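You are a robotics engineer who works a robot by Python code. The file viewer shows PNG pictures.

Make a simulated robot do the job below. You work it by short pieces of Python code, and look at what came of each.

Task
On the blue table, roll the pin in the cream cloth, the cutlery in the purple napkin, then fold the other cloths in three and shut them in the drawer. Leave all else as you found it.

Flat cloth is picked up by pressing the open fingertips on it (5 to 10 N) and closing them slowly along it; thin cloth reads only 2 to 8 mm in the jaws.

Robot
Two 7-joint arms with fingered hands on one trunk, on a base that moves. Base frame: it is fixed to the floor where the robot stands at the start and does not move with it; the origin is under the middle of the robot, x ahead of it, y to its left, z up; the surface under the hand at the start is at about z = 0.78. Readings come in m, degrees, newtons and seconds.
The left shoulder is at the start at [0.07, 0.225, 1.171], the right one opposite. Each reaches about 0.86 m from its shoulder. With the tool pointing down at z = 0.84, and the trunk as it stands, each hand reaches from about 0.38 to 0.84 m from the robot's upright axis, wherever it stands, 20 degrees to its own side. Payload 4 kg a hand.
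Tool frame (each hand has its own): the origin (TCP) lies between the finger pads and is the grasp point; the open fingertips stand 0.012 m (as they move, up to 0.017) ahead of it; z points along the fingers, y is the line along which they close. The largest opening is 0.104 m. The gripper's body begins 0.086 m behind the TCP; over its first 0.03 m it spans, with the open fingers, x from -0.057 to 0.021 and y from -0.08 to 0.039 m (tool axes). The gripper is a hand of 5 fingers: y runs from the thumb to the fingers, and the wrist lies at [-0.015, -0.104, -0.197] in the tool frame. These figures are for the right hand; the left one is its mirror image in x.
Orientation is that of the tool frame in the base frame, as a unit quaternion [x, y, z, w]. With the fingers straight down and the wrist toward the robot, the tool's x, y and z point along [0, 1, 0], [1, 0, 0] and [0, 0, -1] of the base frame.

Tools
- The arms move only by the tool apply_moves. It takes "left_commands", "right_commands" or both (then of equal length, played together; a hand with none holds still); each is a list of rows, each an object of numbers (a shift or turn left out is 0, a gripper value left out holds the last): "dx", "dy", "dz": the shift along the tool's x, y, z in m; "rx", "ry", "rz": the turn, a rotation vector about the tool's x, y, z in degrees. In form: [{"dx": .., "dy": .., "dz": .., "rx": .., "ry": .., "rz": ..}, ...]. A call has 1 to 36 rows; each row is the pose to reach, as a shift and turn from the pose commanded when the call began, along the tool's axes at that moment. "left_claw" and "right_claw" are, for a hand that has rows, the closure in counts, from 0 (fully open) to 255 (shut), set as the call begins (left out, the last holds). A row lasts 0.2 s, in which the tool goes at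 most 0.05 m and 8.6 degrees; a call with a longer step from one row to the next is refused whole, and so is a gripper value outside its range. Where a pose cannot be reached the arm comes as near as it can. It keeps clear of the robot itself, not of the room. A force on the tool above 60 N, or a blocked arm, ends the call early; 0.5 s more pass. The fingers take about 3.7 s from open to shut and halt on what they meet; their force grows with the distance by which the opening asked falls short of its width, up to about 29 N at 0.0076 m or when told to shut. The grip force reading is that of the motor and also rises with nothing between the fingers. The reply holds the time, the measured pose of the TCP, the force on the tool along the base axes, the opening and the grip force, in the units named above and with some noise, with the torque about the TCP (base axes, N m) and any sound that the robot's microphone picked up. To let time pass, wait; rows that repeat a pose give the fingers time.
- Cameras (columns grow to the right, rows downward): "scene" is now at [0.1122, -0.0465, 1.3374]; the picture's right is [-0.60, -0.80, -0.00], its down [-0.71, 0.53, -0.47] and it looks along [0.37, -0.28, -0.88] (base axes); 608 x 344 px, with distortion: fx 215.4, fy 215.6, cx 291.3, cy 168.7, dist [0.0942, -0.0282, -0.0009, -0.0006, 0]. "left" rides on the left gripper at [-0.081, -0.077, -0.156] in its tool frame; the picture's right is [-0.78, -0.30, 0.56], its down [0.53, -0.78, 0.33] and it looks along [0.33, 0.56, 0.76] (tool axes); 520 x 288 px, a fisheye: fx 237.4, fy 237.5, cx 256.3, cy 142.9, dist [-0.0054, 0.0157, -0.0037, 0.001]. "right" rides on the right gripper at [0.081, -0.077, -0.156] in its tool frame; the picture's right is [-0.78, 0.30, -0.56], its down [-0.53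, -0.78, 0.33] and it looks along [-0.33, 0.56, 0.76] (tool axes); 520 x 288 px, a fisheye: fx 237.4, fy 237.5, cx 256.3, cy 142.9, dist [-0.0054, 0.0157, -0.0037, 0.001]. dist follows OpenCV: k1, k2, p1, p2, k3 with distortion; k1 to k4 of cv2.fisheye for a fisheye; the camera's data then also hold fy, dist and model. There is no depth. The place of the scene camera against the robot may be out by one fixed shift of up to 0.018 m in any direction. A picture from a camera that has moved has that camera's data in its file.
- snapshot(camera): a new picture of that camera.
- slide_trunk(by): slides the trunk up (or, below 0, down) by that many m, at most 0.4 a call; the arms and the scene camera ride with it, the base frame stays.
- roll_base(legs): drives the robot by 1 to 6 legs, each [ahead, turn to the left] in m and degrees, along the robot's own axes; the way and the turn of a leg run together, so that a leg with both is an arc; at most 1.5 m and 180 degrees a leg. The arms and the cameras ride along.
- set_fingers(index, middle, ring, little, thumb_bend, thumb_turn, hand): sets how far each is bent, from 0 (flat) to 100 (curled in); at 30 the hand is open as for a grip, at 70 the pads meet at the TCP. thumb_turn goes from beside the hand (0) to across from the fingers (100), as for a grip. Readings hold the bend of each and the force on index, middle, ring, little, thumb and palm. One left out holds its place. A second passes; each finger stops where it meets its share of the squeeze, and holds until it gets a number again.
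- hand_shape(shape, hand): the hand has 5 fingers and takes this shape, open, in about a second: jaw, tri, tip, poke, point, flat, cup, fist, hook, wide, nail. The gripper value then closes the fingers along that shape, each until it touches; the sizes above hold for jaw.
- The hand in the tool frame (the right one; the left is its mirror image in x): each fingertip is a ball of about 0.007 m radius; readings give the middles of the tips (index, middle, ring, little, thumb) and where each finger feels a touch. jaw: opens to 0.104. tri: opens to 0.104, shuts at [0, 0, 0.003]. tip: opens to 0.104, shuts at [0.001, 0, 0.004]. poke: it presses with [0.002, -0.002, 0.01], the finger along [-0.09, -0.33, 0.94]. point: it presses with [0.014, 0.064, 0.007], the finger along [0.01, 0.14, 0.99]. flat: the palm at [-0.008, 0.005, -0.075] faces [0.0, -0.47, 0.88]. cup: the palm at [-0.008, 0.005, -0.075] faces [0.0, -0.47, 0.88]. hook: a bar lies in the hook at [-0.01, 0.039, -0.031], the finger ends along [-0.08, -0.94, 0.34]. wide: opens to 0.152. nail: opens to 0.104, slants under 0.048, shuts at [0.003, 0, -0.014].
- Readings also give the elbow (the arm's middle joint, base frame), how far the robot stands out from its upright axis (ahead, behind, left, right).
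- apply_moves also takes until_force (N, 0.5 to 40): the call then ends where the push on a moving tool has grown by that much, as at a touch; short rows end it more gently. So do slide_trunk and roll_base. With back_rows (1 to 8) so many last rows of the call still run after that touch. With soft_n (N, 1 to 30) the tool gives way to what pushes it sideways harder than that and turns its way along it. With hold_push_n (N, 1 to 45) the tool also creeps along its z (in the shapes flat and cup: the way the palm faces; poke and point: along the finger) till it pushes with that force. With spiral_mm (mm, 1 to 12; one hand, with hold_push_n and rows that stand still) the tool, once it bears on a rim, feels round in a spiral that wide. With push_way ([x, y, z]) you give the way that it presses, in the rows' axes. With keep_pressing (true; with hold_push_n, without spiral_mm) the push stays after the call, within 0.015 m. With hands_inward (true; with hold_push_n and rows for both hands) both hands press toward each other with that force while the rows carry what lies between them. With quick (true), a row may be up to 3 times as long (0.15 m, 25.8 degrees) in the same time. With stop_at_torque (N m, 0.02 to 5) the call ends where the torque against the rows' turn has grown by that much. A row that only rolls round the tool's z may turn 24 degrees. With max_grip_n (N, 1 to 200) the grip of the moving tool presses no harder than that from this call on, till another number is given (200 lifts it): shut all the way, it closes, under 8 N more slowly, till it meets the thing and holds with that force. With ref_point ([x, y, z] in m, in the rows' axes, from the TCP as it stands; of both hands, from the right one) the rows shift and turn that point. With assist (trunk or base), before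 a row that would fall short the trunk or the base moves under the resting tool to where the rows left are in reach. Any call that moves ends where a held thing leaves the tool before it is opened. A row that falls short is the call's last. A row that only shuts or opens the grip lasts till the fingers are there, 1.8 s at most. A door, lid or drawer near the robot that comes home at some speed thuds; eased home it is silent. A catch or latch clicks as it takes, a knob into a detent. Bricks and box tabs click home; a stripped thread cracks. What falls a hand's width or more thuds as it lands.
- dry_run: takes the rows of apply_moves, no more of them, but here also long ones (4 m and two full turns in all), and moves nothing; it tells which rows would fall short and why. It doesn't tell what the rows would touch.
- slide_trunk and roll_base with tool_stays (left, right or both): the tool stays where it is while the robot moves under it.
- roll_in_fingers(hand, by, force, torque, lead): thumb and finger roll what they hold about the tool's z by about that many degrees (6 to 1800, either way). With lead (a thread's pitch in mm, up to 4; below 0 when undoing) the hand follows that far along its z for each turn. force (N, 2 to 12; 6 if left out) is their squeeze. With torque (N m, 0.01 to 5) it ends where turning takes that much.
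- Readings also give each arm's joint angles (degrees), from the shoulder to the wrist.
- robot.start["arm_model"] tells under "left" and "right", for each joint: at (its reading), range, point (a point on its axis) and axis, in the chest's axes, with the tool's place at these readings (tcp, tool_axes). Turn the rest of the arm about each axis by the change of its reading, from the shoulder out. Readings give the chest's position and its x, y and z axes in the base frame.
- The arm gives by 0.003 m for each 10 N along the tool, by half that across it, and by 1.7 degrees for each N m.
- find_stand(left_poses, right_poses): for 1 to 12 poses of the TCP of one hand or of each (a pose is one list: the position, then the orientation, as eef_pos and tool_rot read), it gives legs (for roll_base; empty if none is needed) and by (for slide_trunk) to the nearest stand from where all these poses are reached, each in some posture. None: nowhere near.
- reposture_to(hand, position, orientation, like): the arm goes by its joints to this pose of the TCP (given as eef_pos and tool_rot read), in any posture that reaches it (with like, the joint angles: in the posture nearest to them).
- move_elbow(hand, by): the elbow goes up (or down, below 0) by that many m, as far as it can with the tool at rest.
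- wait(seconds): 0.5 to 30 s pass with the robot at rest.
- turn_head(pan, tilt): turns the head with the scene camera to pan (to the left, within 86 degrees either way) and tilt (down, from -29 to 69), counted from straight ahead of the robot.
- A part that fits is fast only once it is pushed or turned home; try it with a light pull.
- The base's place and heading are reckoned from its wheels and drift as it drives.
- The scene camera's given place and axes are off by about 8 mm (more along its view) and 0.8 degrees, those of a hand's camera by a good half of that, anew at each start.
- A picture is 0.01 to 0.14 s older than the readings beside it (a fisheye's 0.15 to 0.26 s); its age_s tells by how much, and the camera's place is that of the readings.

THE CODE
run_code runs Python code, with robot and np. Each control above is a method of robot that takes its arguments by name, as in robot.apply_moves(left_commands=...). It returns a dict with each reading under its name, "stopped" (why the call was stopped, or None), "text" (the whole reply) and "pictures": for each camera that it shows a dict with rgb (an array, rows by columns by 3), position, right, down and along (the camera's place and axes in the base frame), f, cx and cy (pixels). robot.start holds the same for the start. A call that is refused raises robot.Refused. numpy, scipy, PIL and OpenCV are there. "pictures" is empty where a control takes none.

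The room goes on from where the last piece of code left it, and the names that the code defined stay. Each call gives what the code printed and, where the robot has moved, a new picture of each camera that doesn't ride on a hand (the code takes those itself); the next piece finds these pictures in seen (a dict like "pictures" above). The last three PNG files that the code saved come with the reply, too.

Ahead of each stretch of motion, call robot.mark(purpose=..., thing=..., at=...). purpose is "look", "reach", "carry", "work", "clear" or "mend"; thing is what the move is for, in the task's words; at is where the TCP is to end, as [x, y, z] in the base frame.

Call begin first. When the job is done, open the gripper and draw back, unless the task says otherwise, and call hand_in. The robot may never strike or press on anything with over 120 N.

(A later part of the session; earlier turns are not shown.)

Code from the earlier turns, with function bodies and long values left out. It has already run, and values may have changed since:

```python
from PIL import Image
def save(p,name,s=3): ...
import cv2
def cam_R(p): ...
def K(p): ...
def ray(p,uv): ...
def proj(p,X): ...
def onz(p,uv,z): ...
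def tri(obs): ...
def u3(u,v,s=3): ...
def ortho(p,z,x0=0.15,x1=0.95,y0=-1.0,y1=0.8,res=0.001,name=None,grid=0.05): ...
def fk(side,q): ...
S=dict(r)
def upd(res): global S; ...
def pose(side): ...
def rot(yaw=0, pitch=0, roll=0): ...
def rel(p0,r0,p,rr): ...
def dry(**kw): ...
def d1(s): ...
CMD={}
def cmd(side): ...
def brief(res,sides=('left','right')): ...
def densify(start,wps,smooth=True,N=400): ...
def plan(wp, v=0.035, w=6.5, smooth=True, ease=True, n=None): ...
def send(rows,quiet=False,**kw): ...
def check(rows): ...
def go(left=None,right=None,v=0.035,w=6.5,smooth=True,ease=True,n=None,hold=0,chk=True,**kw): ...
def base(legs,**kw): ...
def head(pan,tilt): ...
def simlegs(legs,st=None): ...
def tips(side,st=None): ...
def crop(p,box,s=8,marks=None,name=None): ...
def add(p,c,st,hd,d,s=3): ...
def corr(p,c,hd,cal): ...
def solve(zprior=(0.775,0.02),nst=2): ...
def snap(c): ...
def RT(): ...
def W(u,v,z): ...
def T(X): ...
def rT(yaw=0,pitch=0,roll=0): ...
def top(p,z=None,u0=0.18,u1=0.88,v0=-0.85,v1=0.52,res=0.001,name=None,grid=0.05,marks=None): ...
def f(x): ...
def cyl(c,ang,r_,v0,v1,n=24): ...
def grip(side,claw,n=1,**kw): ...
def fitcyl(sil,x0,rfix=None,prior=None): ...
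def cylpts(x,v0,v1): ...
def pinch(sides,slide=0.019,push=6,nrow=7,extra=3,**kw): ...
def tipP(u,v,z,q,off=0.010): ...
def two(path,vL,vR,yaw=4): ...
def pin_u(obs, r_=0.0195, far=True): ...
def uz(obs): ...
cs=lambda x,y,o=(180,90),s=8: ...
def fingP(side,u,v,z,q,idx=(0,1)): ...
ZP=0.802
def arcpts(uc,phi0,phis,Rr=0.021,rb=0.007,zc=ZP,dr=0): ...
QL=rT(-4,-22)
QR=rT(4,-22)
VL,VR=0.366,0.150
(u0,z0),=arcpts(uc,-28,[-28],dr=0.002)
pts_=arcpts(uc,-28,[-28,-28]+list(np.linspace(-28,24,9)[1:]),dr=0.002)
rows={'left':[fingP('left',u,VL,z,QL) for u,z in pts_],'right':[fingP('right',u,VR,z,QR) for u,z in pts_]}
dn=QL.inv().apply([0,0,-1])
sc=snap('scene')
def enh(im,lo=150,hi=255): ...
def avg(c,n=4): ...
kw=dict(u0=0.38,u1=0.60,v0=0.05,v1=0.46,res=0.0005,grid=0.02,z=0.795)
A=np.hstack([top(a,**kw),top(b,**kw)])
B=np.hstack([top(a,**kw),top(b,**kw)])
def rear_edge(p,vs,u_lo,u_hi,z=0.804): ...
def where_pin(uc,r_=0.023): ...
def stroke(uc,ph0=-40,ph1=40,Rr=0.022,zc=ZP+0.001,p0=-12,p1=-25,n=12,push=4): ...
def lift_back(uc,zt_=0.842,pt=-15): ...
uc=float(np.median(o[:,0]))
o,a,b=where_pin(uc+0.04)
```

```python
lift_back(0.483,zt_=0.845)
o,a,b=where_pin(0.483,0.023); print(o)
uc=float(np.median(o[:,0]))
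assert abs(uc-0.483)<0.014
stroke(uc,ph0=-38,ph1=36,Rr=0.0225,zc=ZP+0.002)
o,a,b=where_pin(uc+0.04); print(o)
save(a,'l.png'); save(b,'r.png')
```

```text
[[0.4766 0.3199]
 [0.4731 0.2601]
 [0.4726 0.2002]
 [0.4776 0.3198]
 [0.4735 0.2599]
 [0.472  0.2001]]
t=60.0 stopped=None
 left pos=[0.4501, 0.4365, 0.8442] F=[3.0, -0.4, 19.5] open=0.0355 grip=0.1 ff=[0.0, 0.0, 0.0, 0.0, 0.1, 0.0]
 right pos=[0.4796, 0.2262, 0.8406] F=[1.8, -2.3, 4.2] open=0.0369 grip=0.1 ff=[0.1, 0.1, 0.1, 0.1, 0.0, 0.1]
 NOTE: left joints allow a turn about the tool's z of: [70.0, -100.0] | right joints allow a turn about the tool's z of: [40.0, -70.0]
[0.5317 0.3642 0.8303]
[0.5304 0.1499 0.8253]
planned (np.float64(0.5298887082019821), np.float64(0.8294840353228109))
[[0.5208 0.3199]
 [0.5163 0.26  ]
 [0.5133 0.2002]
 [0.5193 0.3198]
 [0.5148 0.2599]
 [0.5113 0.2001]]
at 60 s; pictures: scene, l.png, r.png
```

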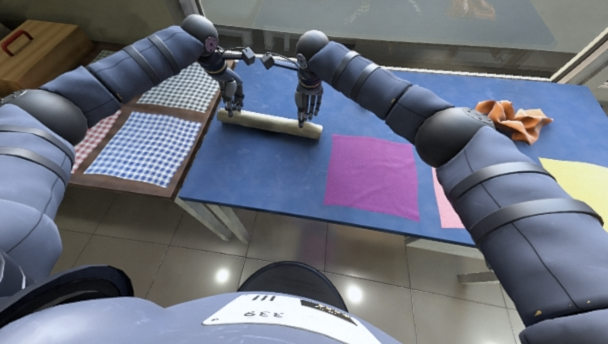

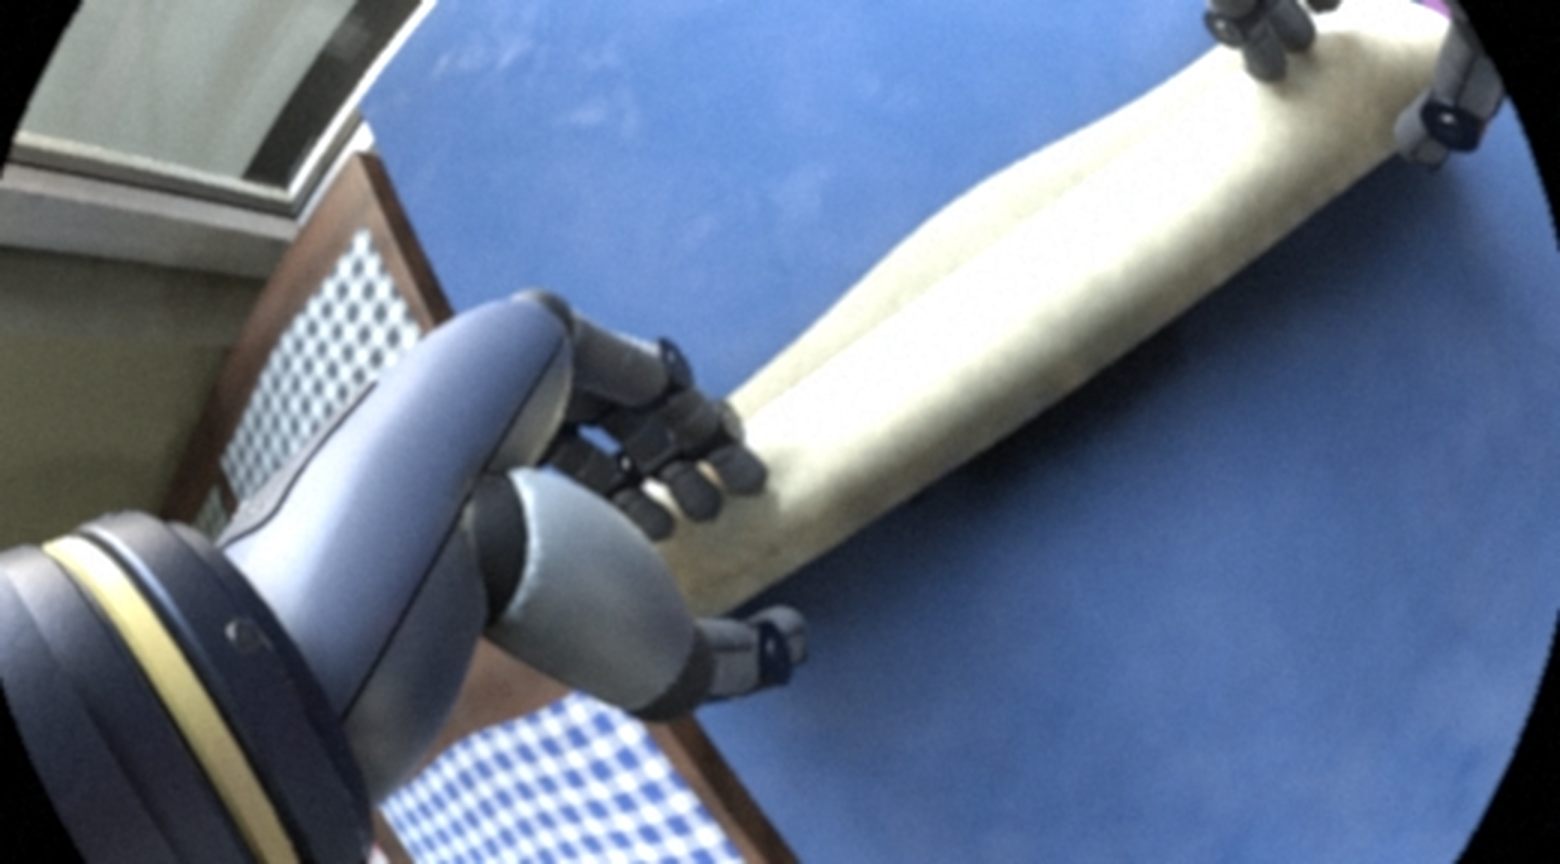

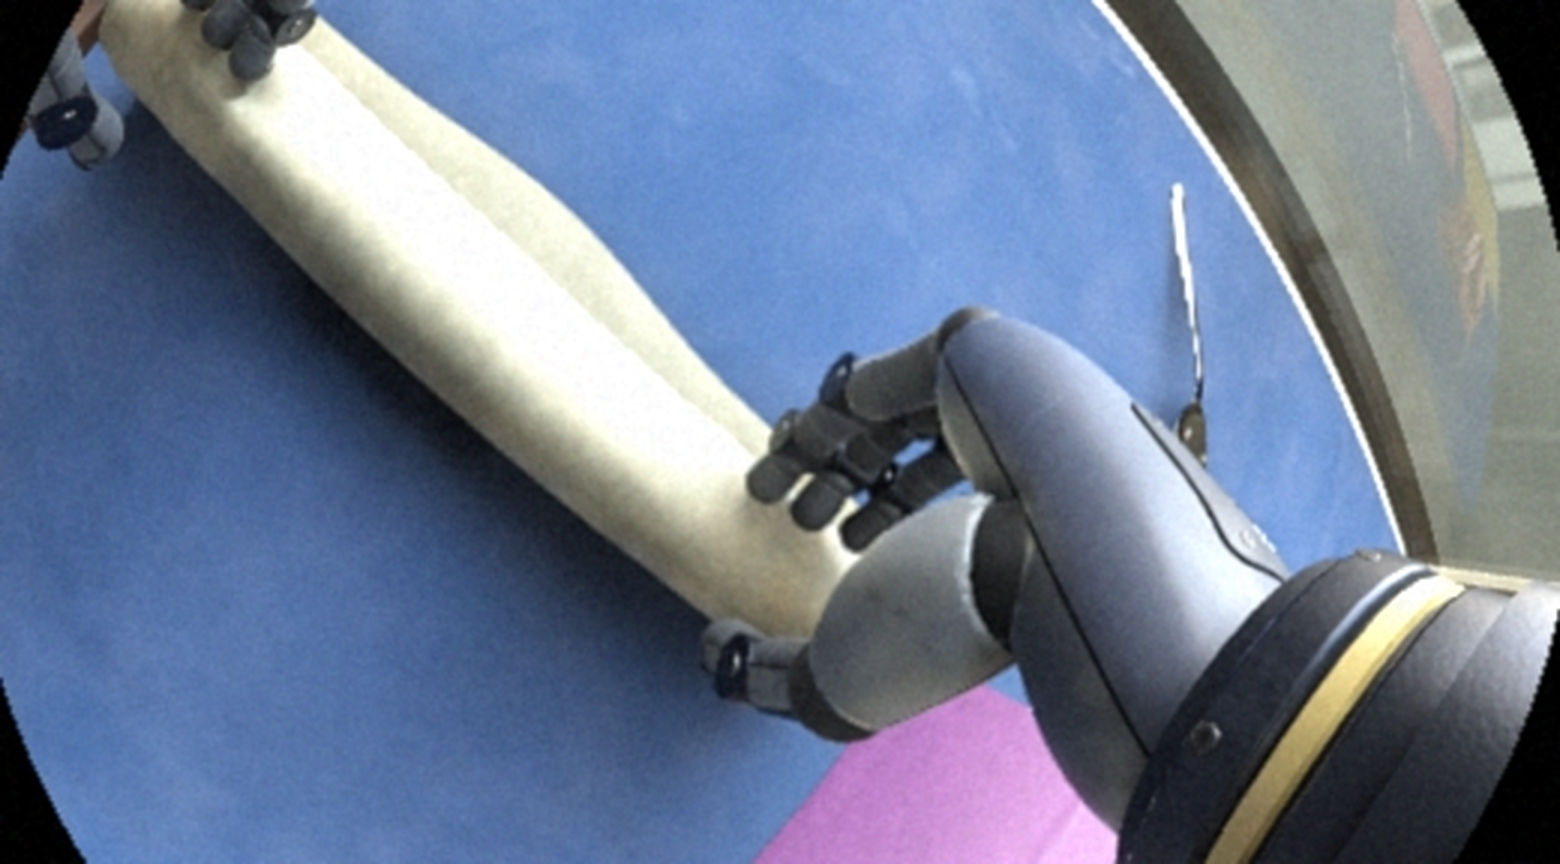

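```python
lift_back(0.514,zt_=0.845)
o,a,b=where_pin(0.514,0.023); print(o)
kw=dict(u0=0.44,u1=0.62,v0=0.05,v1=0.46,res=0.0005,grid=0.02,z=0.782)
sc=snap('scene')
Image.fromarray(np.vstack([np.hstack([top(a,**kw),top(b,**kw)]),np.hstack([top(sc,**kw),top(sc,**dict(kw,z=0.804))])])).save('t.png')
```

```text
[[0.5024 0.3199]
 [0.4968 0.2601]
 [0.4943 0.2002]
 [0.5044 0.3198]
 [0.4998 0.2599]
 [0.4958 0.2001]]
at 62 s; pictures: scene, t.png
```

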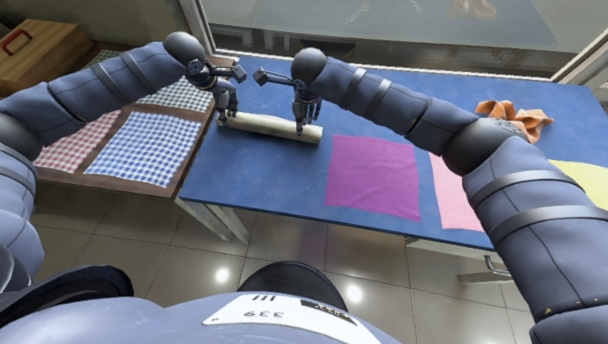

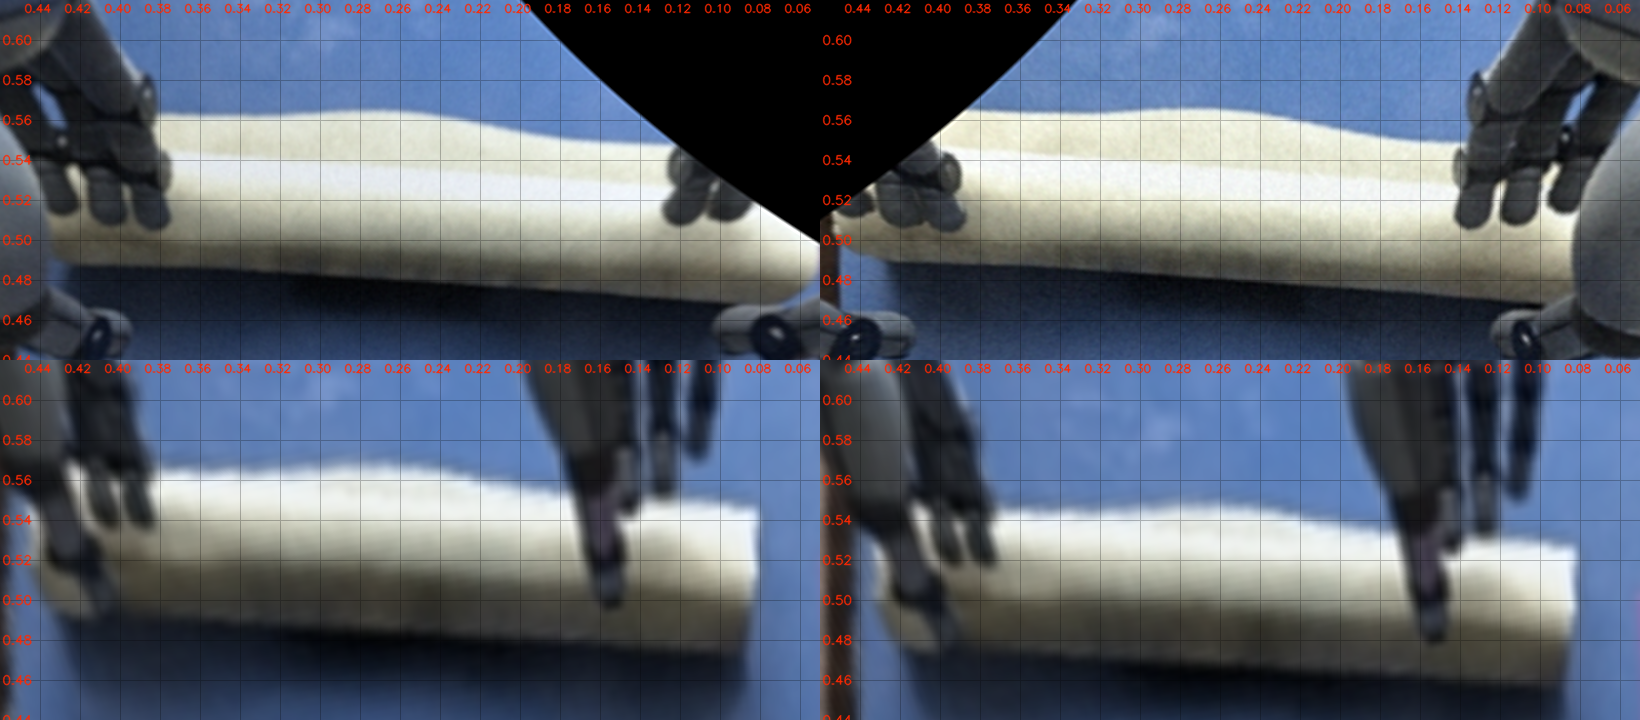

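```python
def stroke2(uL,uR,ph0=-42,ph1=40,Rr=0.0225,zc=ZP+0.002,p0=-10,p1=-22,n=12,push=4,zt_=None):
    U={'left':(uL,VL,-4),'right':(uR,VR,4)}; app={}; rows={}
    phs=[ph0]+list(np.linspace(ph0,ph1,n+1)); pt=[p0]+list(np.linspace(p0,p1,n+1))
    for s_,(uc,v,yw) in U.items():
        P=arcpts(uc,ph0,phs,Rr=Rr,zc=zc,dr=0.002)
        app[s_]=[fingP(s_,P[0][0]-0.004,v,P[0][1]+0.008,rT(yw,p0)),fingP(s_,P[0][0],v,P[0][1],rT(yw,p0))]
        rows[s_]=[fingP(s_,u,v,z,rT(yw,x)) for (u,z),x in zip(P,pt)]
    go(**app,v=0.015,quiet=True)
    send(rows,hold_push_n=push,push_way=[float(x) for x in rT(0,p0).inv().apply([0,0,-1])])
    for s_ in('left','right'): print(T(tips(s_))[:2].mean(0))
    print('planned',P[-1])
stroke2(0.5065,0.4915)
o,a,b=where_pin(0.545); print(o)
kw=dict(u0=0.46,u1=0.64,v0=0.05,v1=0.46,res=0.0005,grid=0.02,z=0.782)
Image.fromarray(np.hstack([top(a,**kw),top(b,**kw)])).save('t.png'); save(a,'l.png')
```

```text
t=66.6 stopped=None
 left pos=[0.4859, 0.4474, 0.835] F=[1.1, 0.5, 0.5] open=0.0376 grip=0.2 ff=[0.0, 0.0, 0.0, 0.1, 0.0, 0.0]
 right pos=[0.5068, 0.2315, 0.8367] F=[0.7, -2.3, 2.4] open=0.0376 grip=0.1 ff=[0.1, 0.0, 0.1, 0.0, 0.1, 0.0]
 NOTE: left joints allow a turn about the tool's z of: [60.0, -90.0] | right joints allow a turn about the tool's z of: [30.0, -60.0]
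[0.5738 0.3693 0.8178]
[0.5598 0.1521 0.822 ]
planned (np.float64(0.5539673243108688), np.float64(0.8281303999582479))
[[0.5435 0.3199]
 [0.5396 0.2601]
 [0.5366 0.2002]
 [0.5435 0.3198]
 [0.539  0.2599]
 [0.5365 0.2001]]
at 67 s; pictures: scene, t.png, l.png
```

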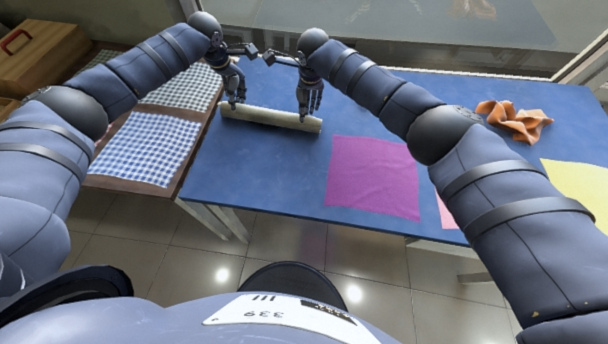

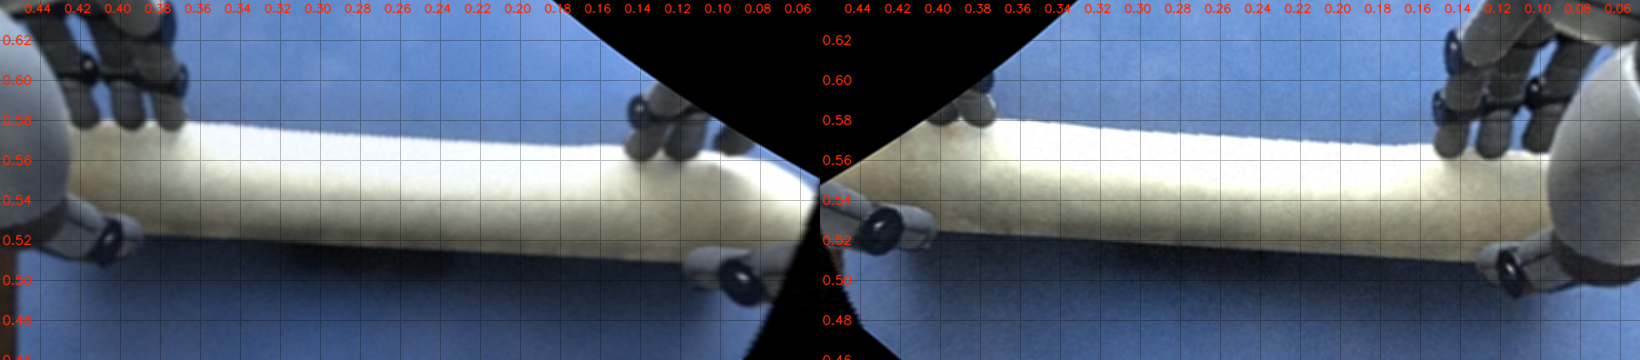

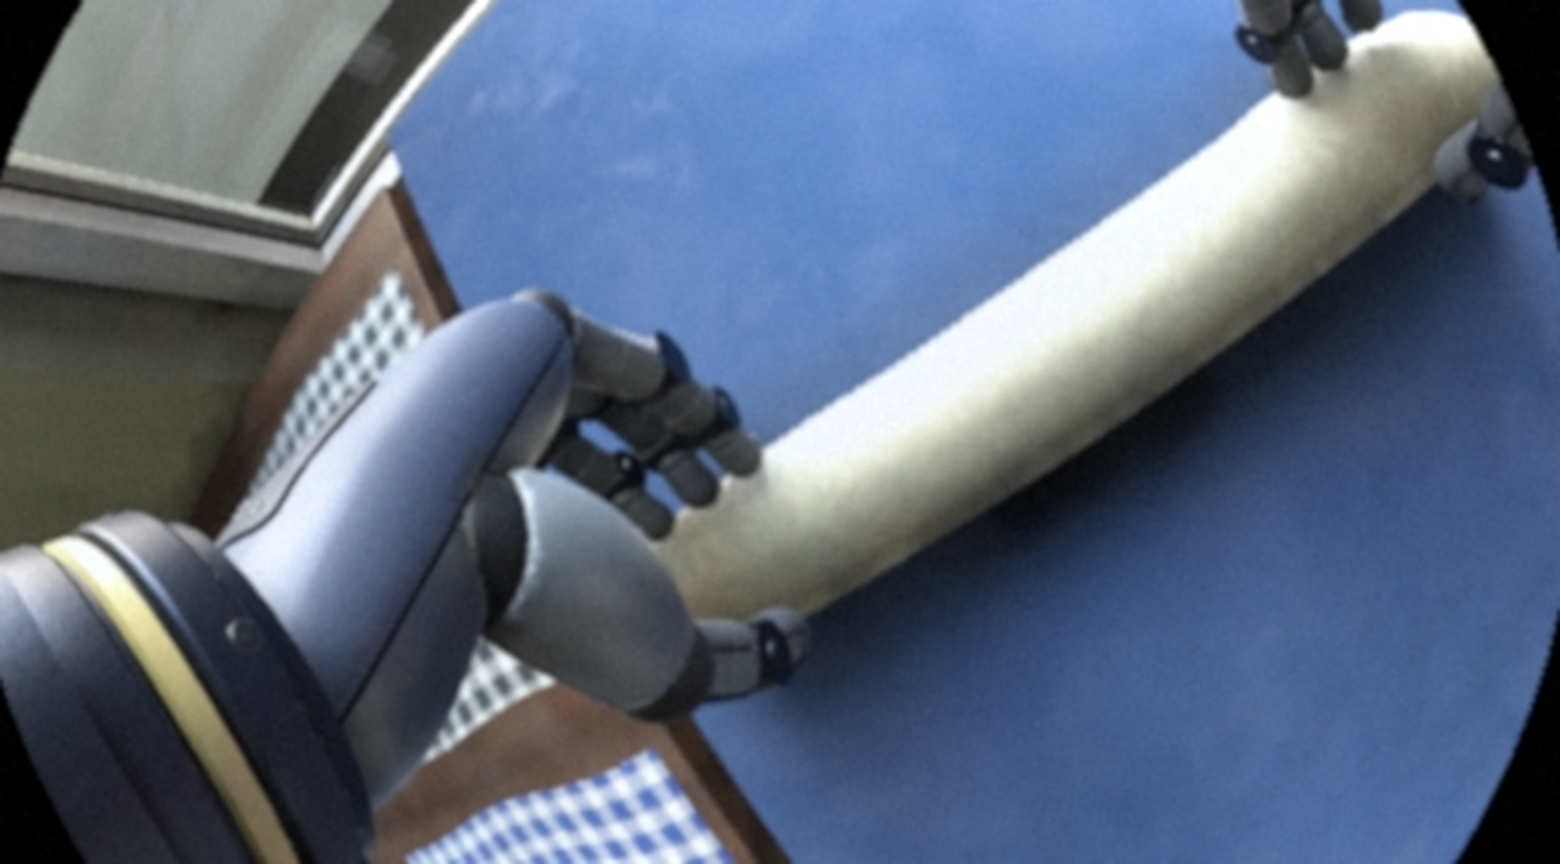

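```python
f={s_:T(tips(s_))[:2].mean(0) for s_ in('left','right')}
go(left=[fingP('left',f['left'][0]+0.004,VL,0.835,rT(-4,-22)),fingP('left',0.558,VL,0.848,rT(-4,-18)),fingP('left',0.535,VL,0.848,rT(-4,-14))],
   right=[fingP('right',f['right'][0]+0.004,VR,0.837,rT(4,-22)),fingP('right',0.543,VR,0.848,rT(4,-18)),fingP('right',0.52,VR,0.848,rT(4,-14))],v=0.02,quiet=True)
o,a,b=where_pin(0.535); print(o)
Image.fromarray(np.hstack([top(a,**kw),top(b,**kw)])).save('t.png'); save(a,'l.png')
```

```text
[[0.5096 0.3199]
 [0.5081 0.2601]
 [0.5081 0.2002]
 [0.5112 0.3198]
 [0.5082 0.2599]
 [0.5082 0.2001]]
at 69 s; pictures: scene, t.png, l.png
```

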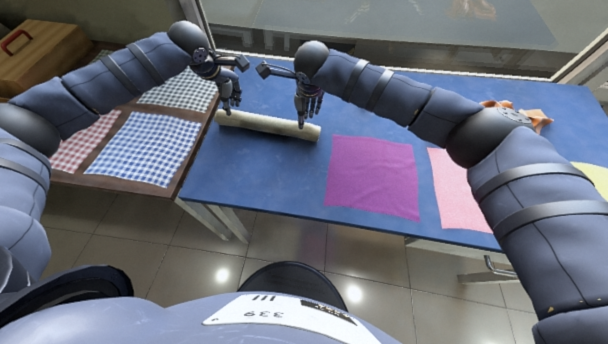

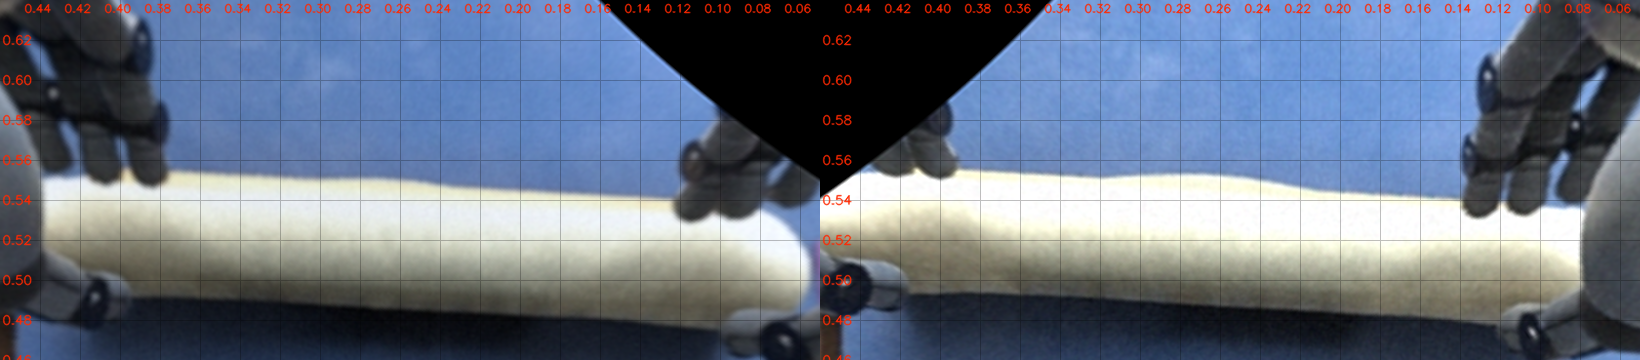

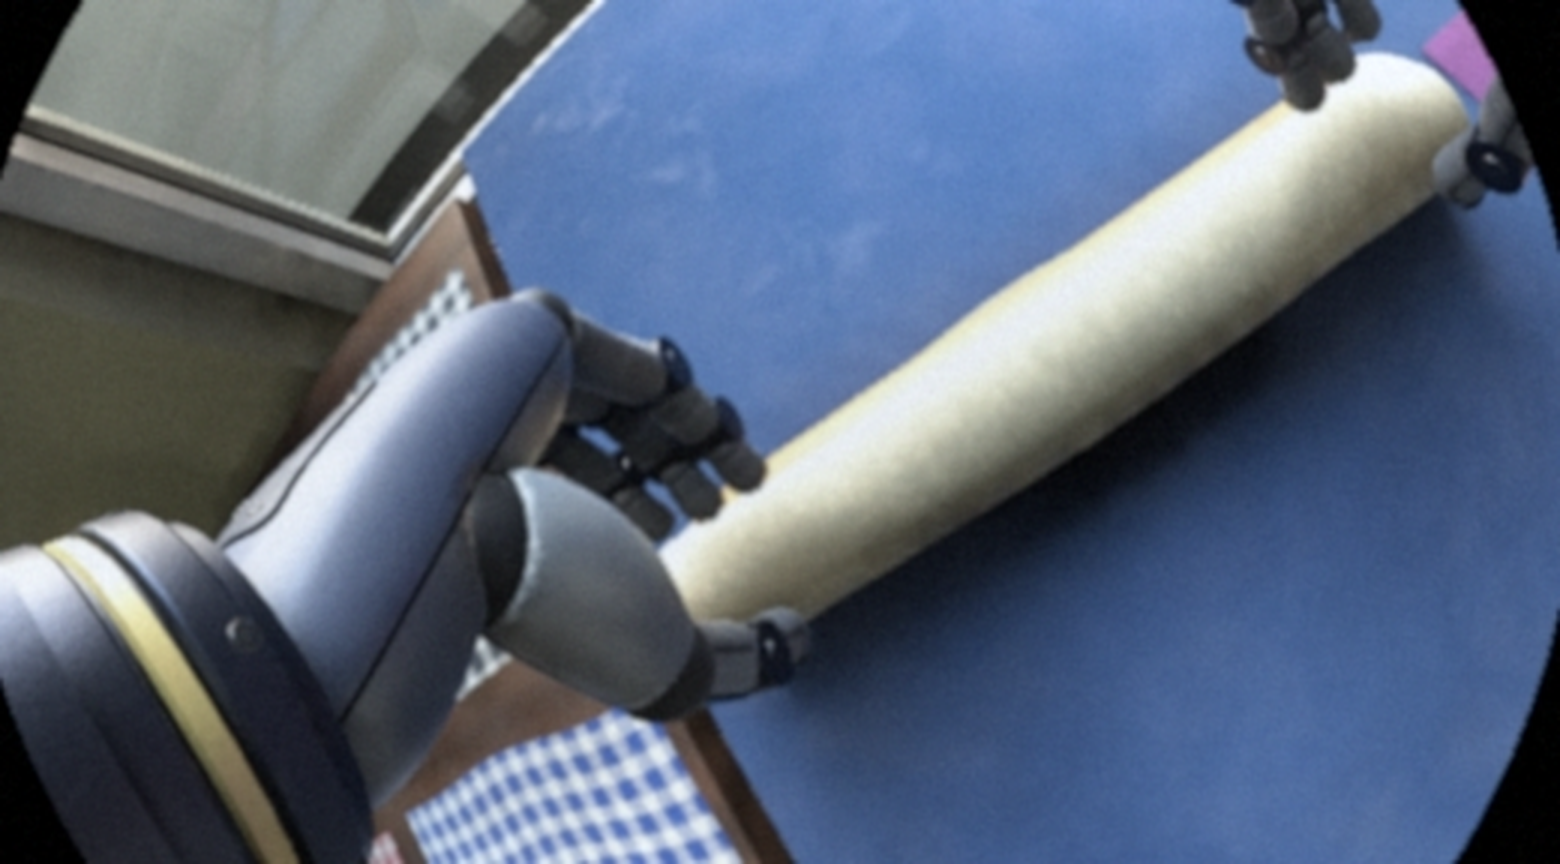

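```python
o,a,b=where_pin(0.50); print(o[:,0])
r=upd(robot.wait(seconds=1.5))
o,a,b=where_pin(0.50); print(o[:,0])
kw=dict(u0=0.42,u1=0.60,v0=0.05,v1=0.46,res=0.0005,grid=0.02,z=0.782)
Image.fromarray(np.hstack([top(a,**kw),top(b,**kw)])).save('t.png'); save(b,'r.png')
```

```text
[0.493  0.489  0.4865 0.493  0.489  0.4855]
[0.493  0.4895 0.4865 0.494  0.49   0.4865]
at 71 s; pictures: scene, t.png, r.png
```

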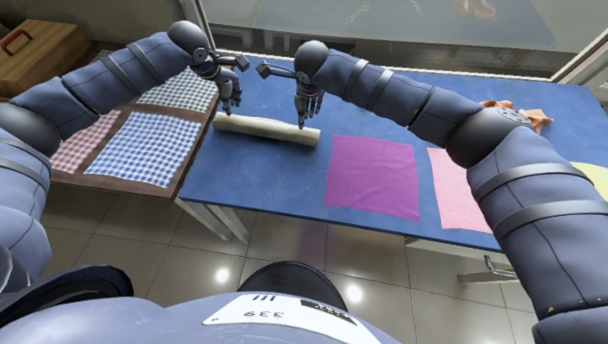

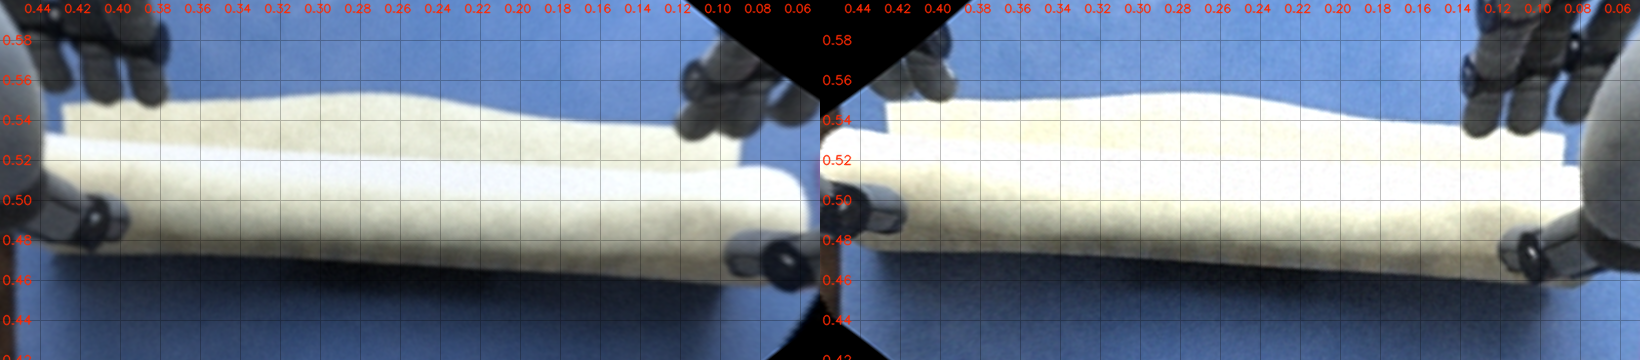

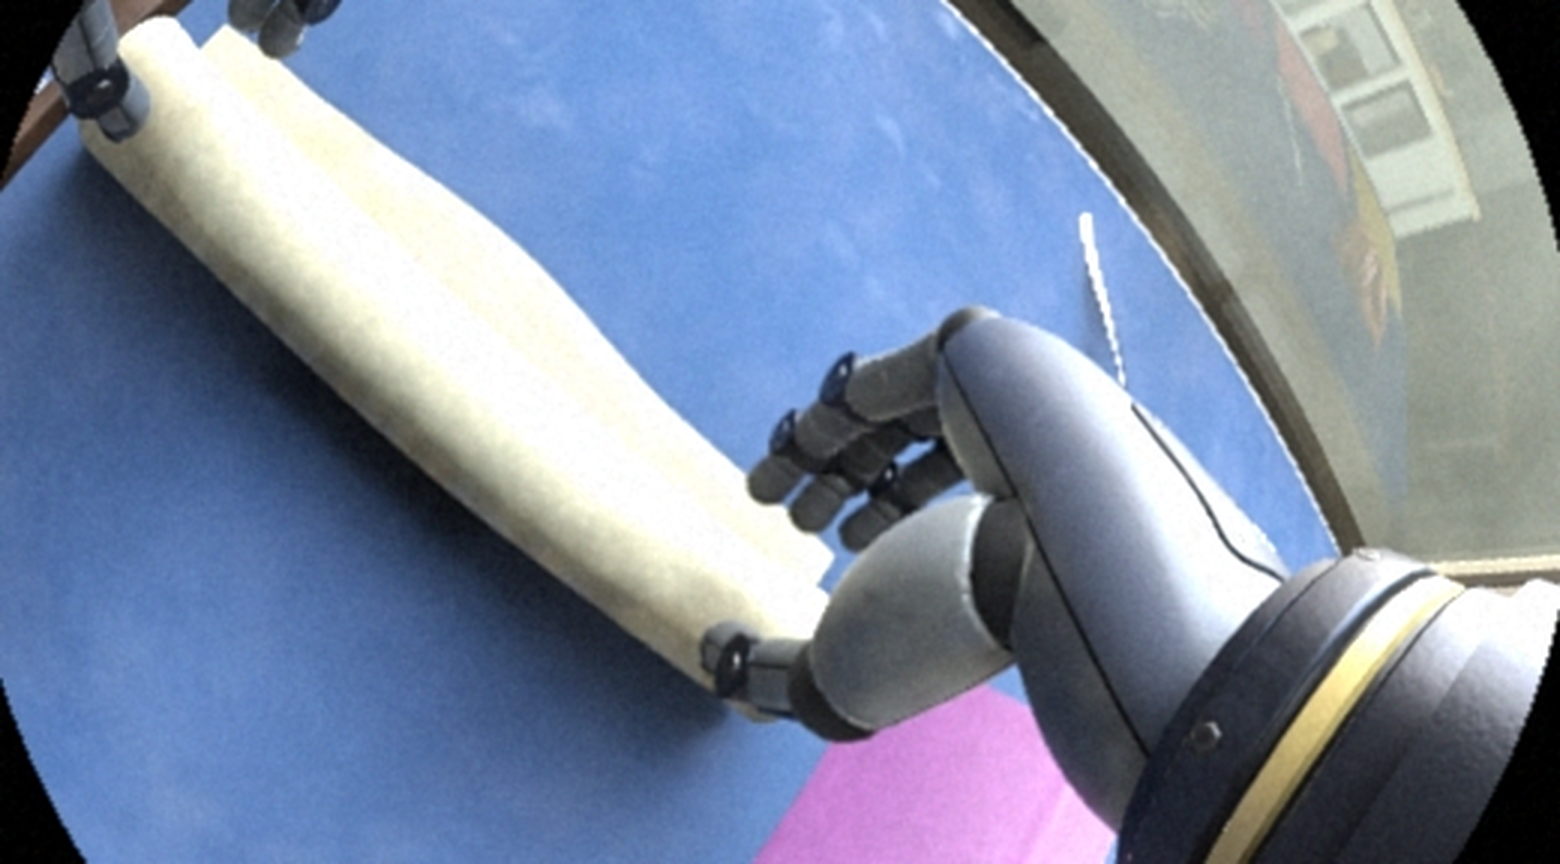

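```python
robot.mark(purpose='reach',thing='pin in the cream cloth',at=list(W(0.42,0.26,0.86)))
r=upd(robot.hand_shape(shape='flat',hand='left')); CMD.pop('left',None)
print(S['left_fingertips'],S['left_bend'])
QF=rT(-3.4,28)
ft=np.array(S['left_fingertips']); nrm=np.array([0,-0.47,0.883]); fd=np.array([0,0.883,0.47])
print('along',ft@fd,'normal',ft@nrm,'palm',np.array([0.008,0.005,-0.075])@fd,np.array([0.008,0.005,-0.075])@nrm)
```

```text
[[-0.0113, 0.0938, -0.0227], [0.0111, 0.1034, -0.0163], [0.0326, 0.0941, -0.02], [0.0546, 0.071, -0.0308], [-0.0459, 0.0538, -0.046]] [2.0, 2.0, 3.0, 9.0, 34.0, 7.0]
along [0.0722 0.0836 0.0737 0.0482 0.0259] normal [-0.0641 -0.063  -0.0619 -0.0606 -0.0659] palm -0.030834999999999998 -0.068575
at 72 s; pictures: scene
```

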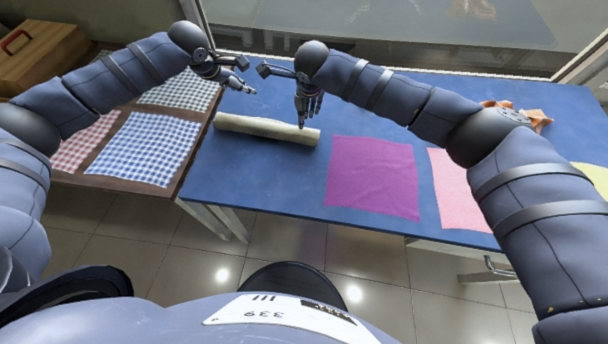

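```python
QF=rT(-3.4,31)
def flatP(side,u,v,z,q,along):
    t=np.array([0.011 if side=='left' else -0.011,0,0])+along*fd-0.056*nrm
    return (W(u,v,z)-q.apply(t),q)
go(left=[flatP('left',0.53,0.32,0.875,rT(-3.4,10),0.068),flatP('left',0.489,0.262,0.85,QF,0.068),flatP('left',0.489,0.262,0.833,QF,0.068)],
   right=[(W(0.52,0.02,0.88),rT(4,-8)),(W(0.55,-0.10,0.88),rT(5,0)),(W(0.555,-0.12,0.88),rT(5,0))],v=0.035)
print(S['left_elbow'],S['left_joint angles'],T(tips('left')))
a=snap('left'); b=snap('right'); save(a,'l.png'); save(b,'r.png')
```

```text
t=74.6 stopped=None
 left pos=[0.3794, 0.3152, 0.7729] F=[-1.1, 0.4, 0.8] open=0.0959 grip=0.0 ff=[0.0, 0.1, 0.0, 0.0, 0.0, 0.1]
 right pos=[0.5666, -0.0362, 0.8814] F=[0.4, -0.5, 1.1] open=0.0367 grip=0.1 ff=[0.0, 0.0, 0.0, 0.1, 0.1, 0.0]
 NOTE: left joints allow a turn about the tool's z of: [100.0, -130.0] | right joints allow a turn about the tool's z of: [130.0, -110.0]
[0.013, 0.561, 0.957] [25.5, 47.0, -70.8, 115.6, -30.8, -60.8, 88.9] [[0.4911 0.2385 0.8433]
 [0.5049 0.2614 0.8435]
 [0.4958 0.2828 0.8431]
 [0.472  0.3061 0.8419]
 [0.4452 0.2123 0.8424]]
at 75 s; pictures: scene, l.png, r.png
```

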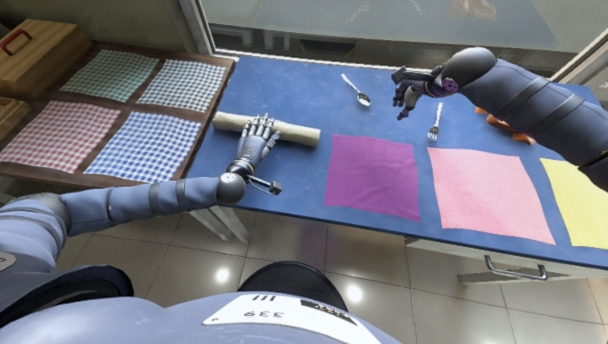

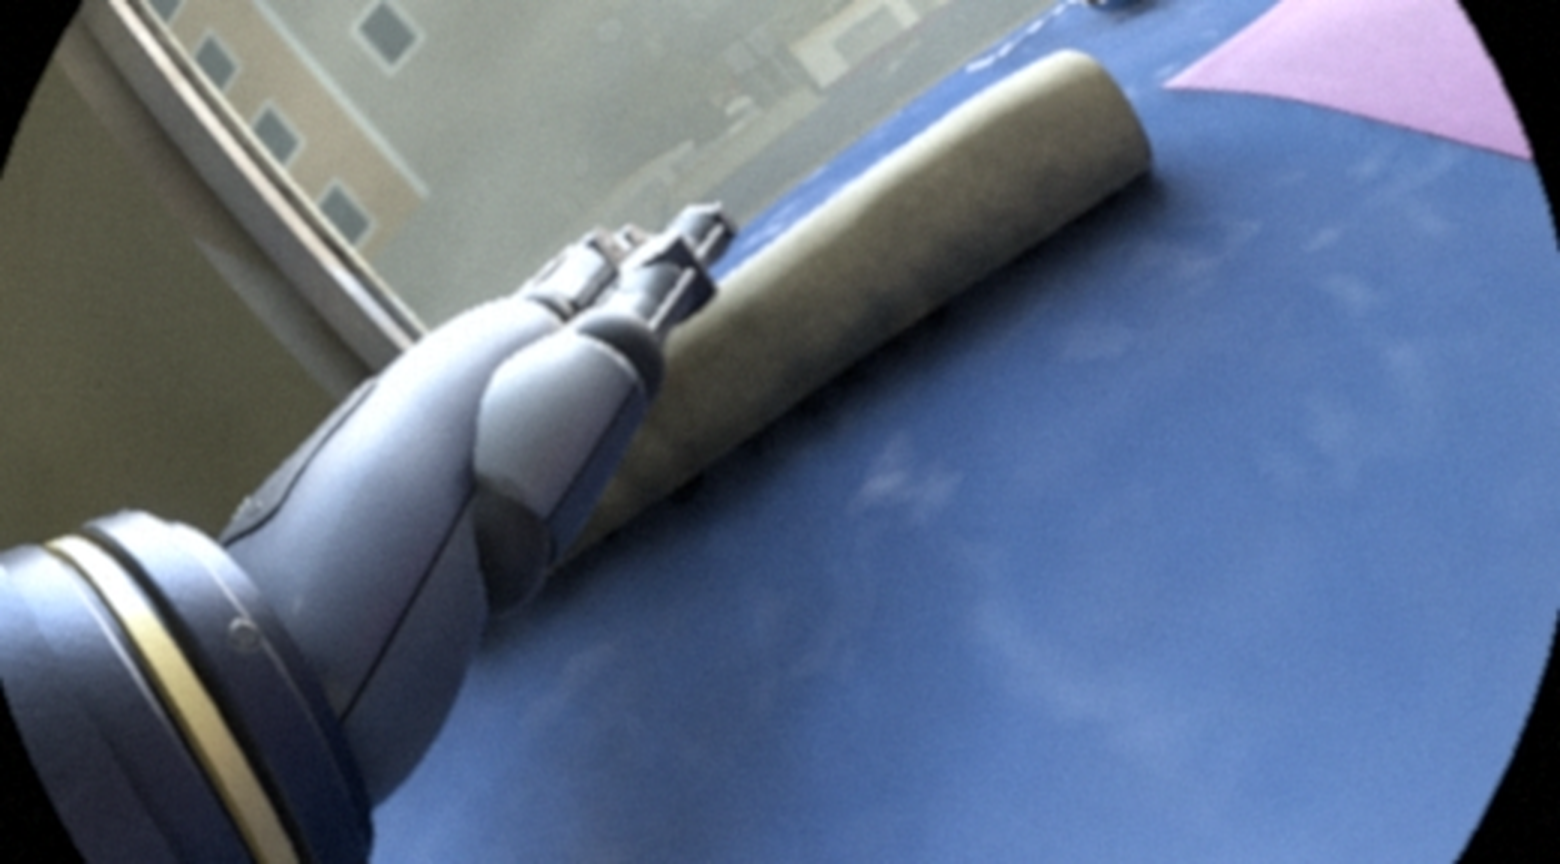

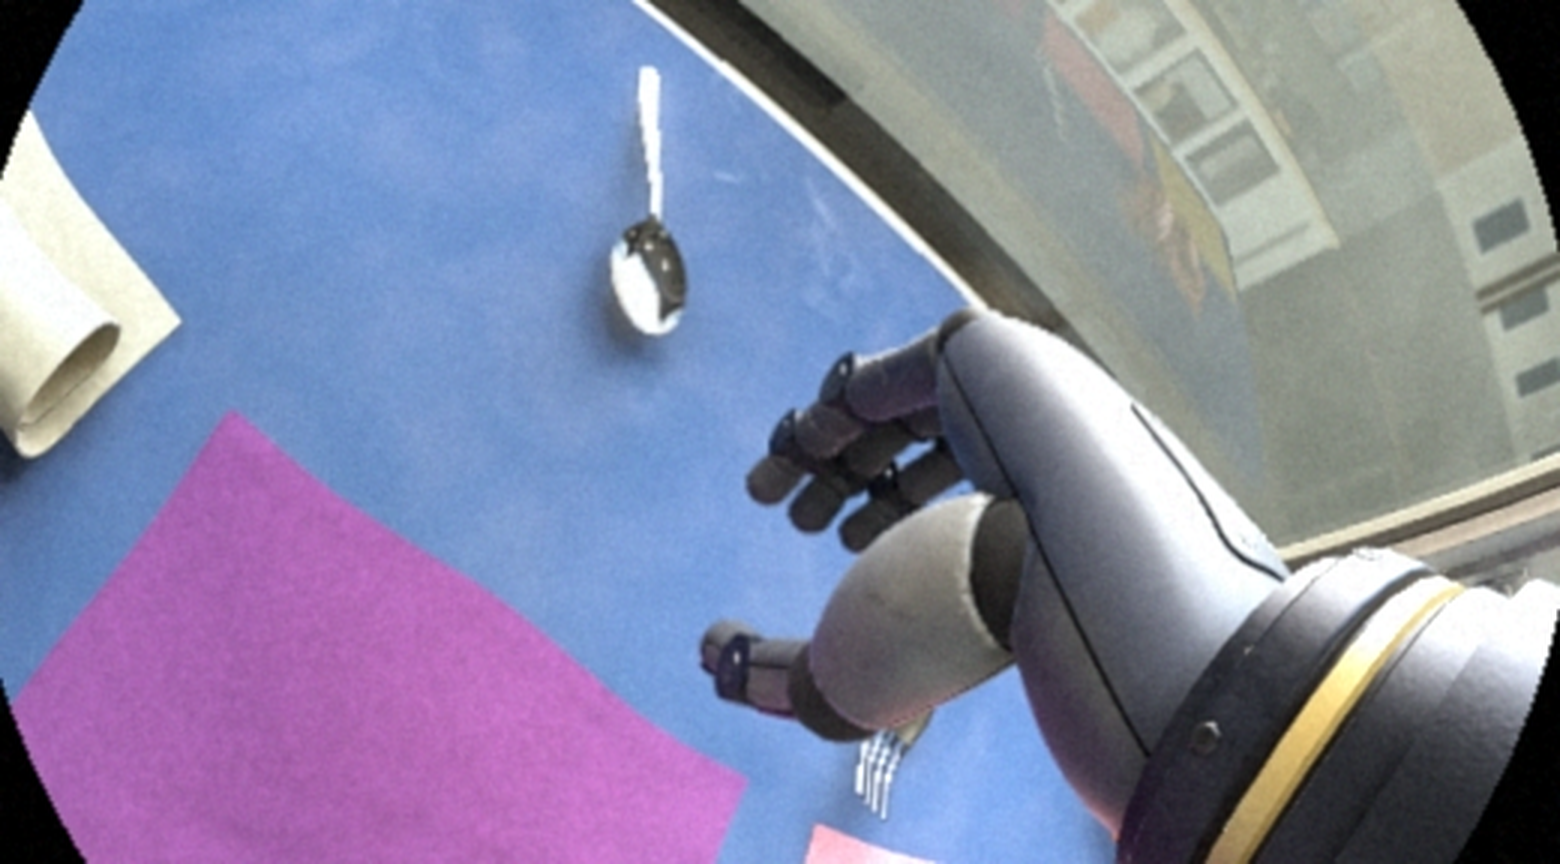

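```python
robot.mark(purpose='work',thing='pin in the cream cloth',at=list(flatP('left',0.637,0.253,0.827,QF,0.068)[0]))
dirF=RT().apply([np.cos(np.radians(-3.4)),np.sin(np.radians(-3.4)),0])
p,q=cmd('left')
rows=[(p+[0,0,-0.004],q),(p+[0,0,-0.007],q),(p+[0,0,-0.008],q),(p+[0,0,-0.008],q),(p+[0,0,-0.008],q)]
rows+=[(p+[0,0,-0.008]+dirF*d,q) for d in np.linspace(0,0.114,20)[1:]]
send({'left':rows},hold_push_n=5)
print(T(tips('left')))
b=snap('right'); sc=snap('scene'); a=snap('left')
Image.fromarray(np.hstack([crop(b,(0,20,130,170),6),crop(sc,(190,80,340,230),6)])).save('c.png'); save(a,'l.png')
print(pin_u(rear_edge(sc,(0.39,0.36,0.15,0.12),0.47,0.60),r_=0.023,far=False))
```

```text
t=79.8 stopped=None
 left pos=[0.4935, 0.3268, 0.7661] F=[-0.8, -0.3, 6.5] open=0.0959 grip=0.0 ff=[0.0, 0.0, 0.0, 0.0, 0.0, 0.1]
 NOTE: left joints allow a turn about the tool's z of: [330.0, -170.0]
[[0.6056 0.2333 0.8367]
 [0.6194 0.2562 0.8367]
 [0.6103 0.2776 0.8361]
 [0.5884 0.3011 0.8354]
 [0.559  0.2082 0.8351]]
[[0.5382 0.3897]
 [0.5371 0.3598]
 [0.5269 0.15  ]
 [0.5233 0.12  ]]
at 80 s; pictures: scene, c.png, l.png
```

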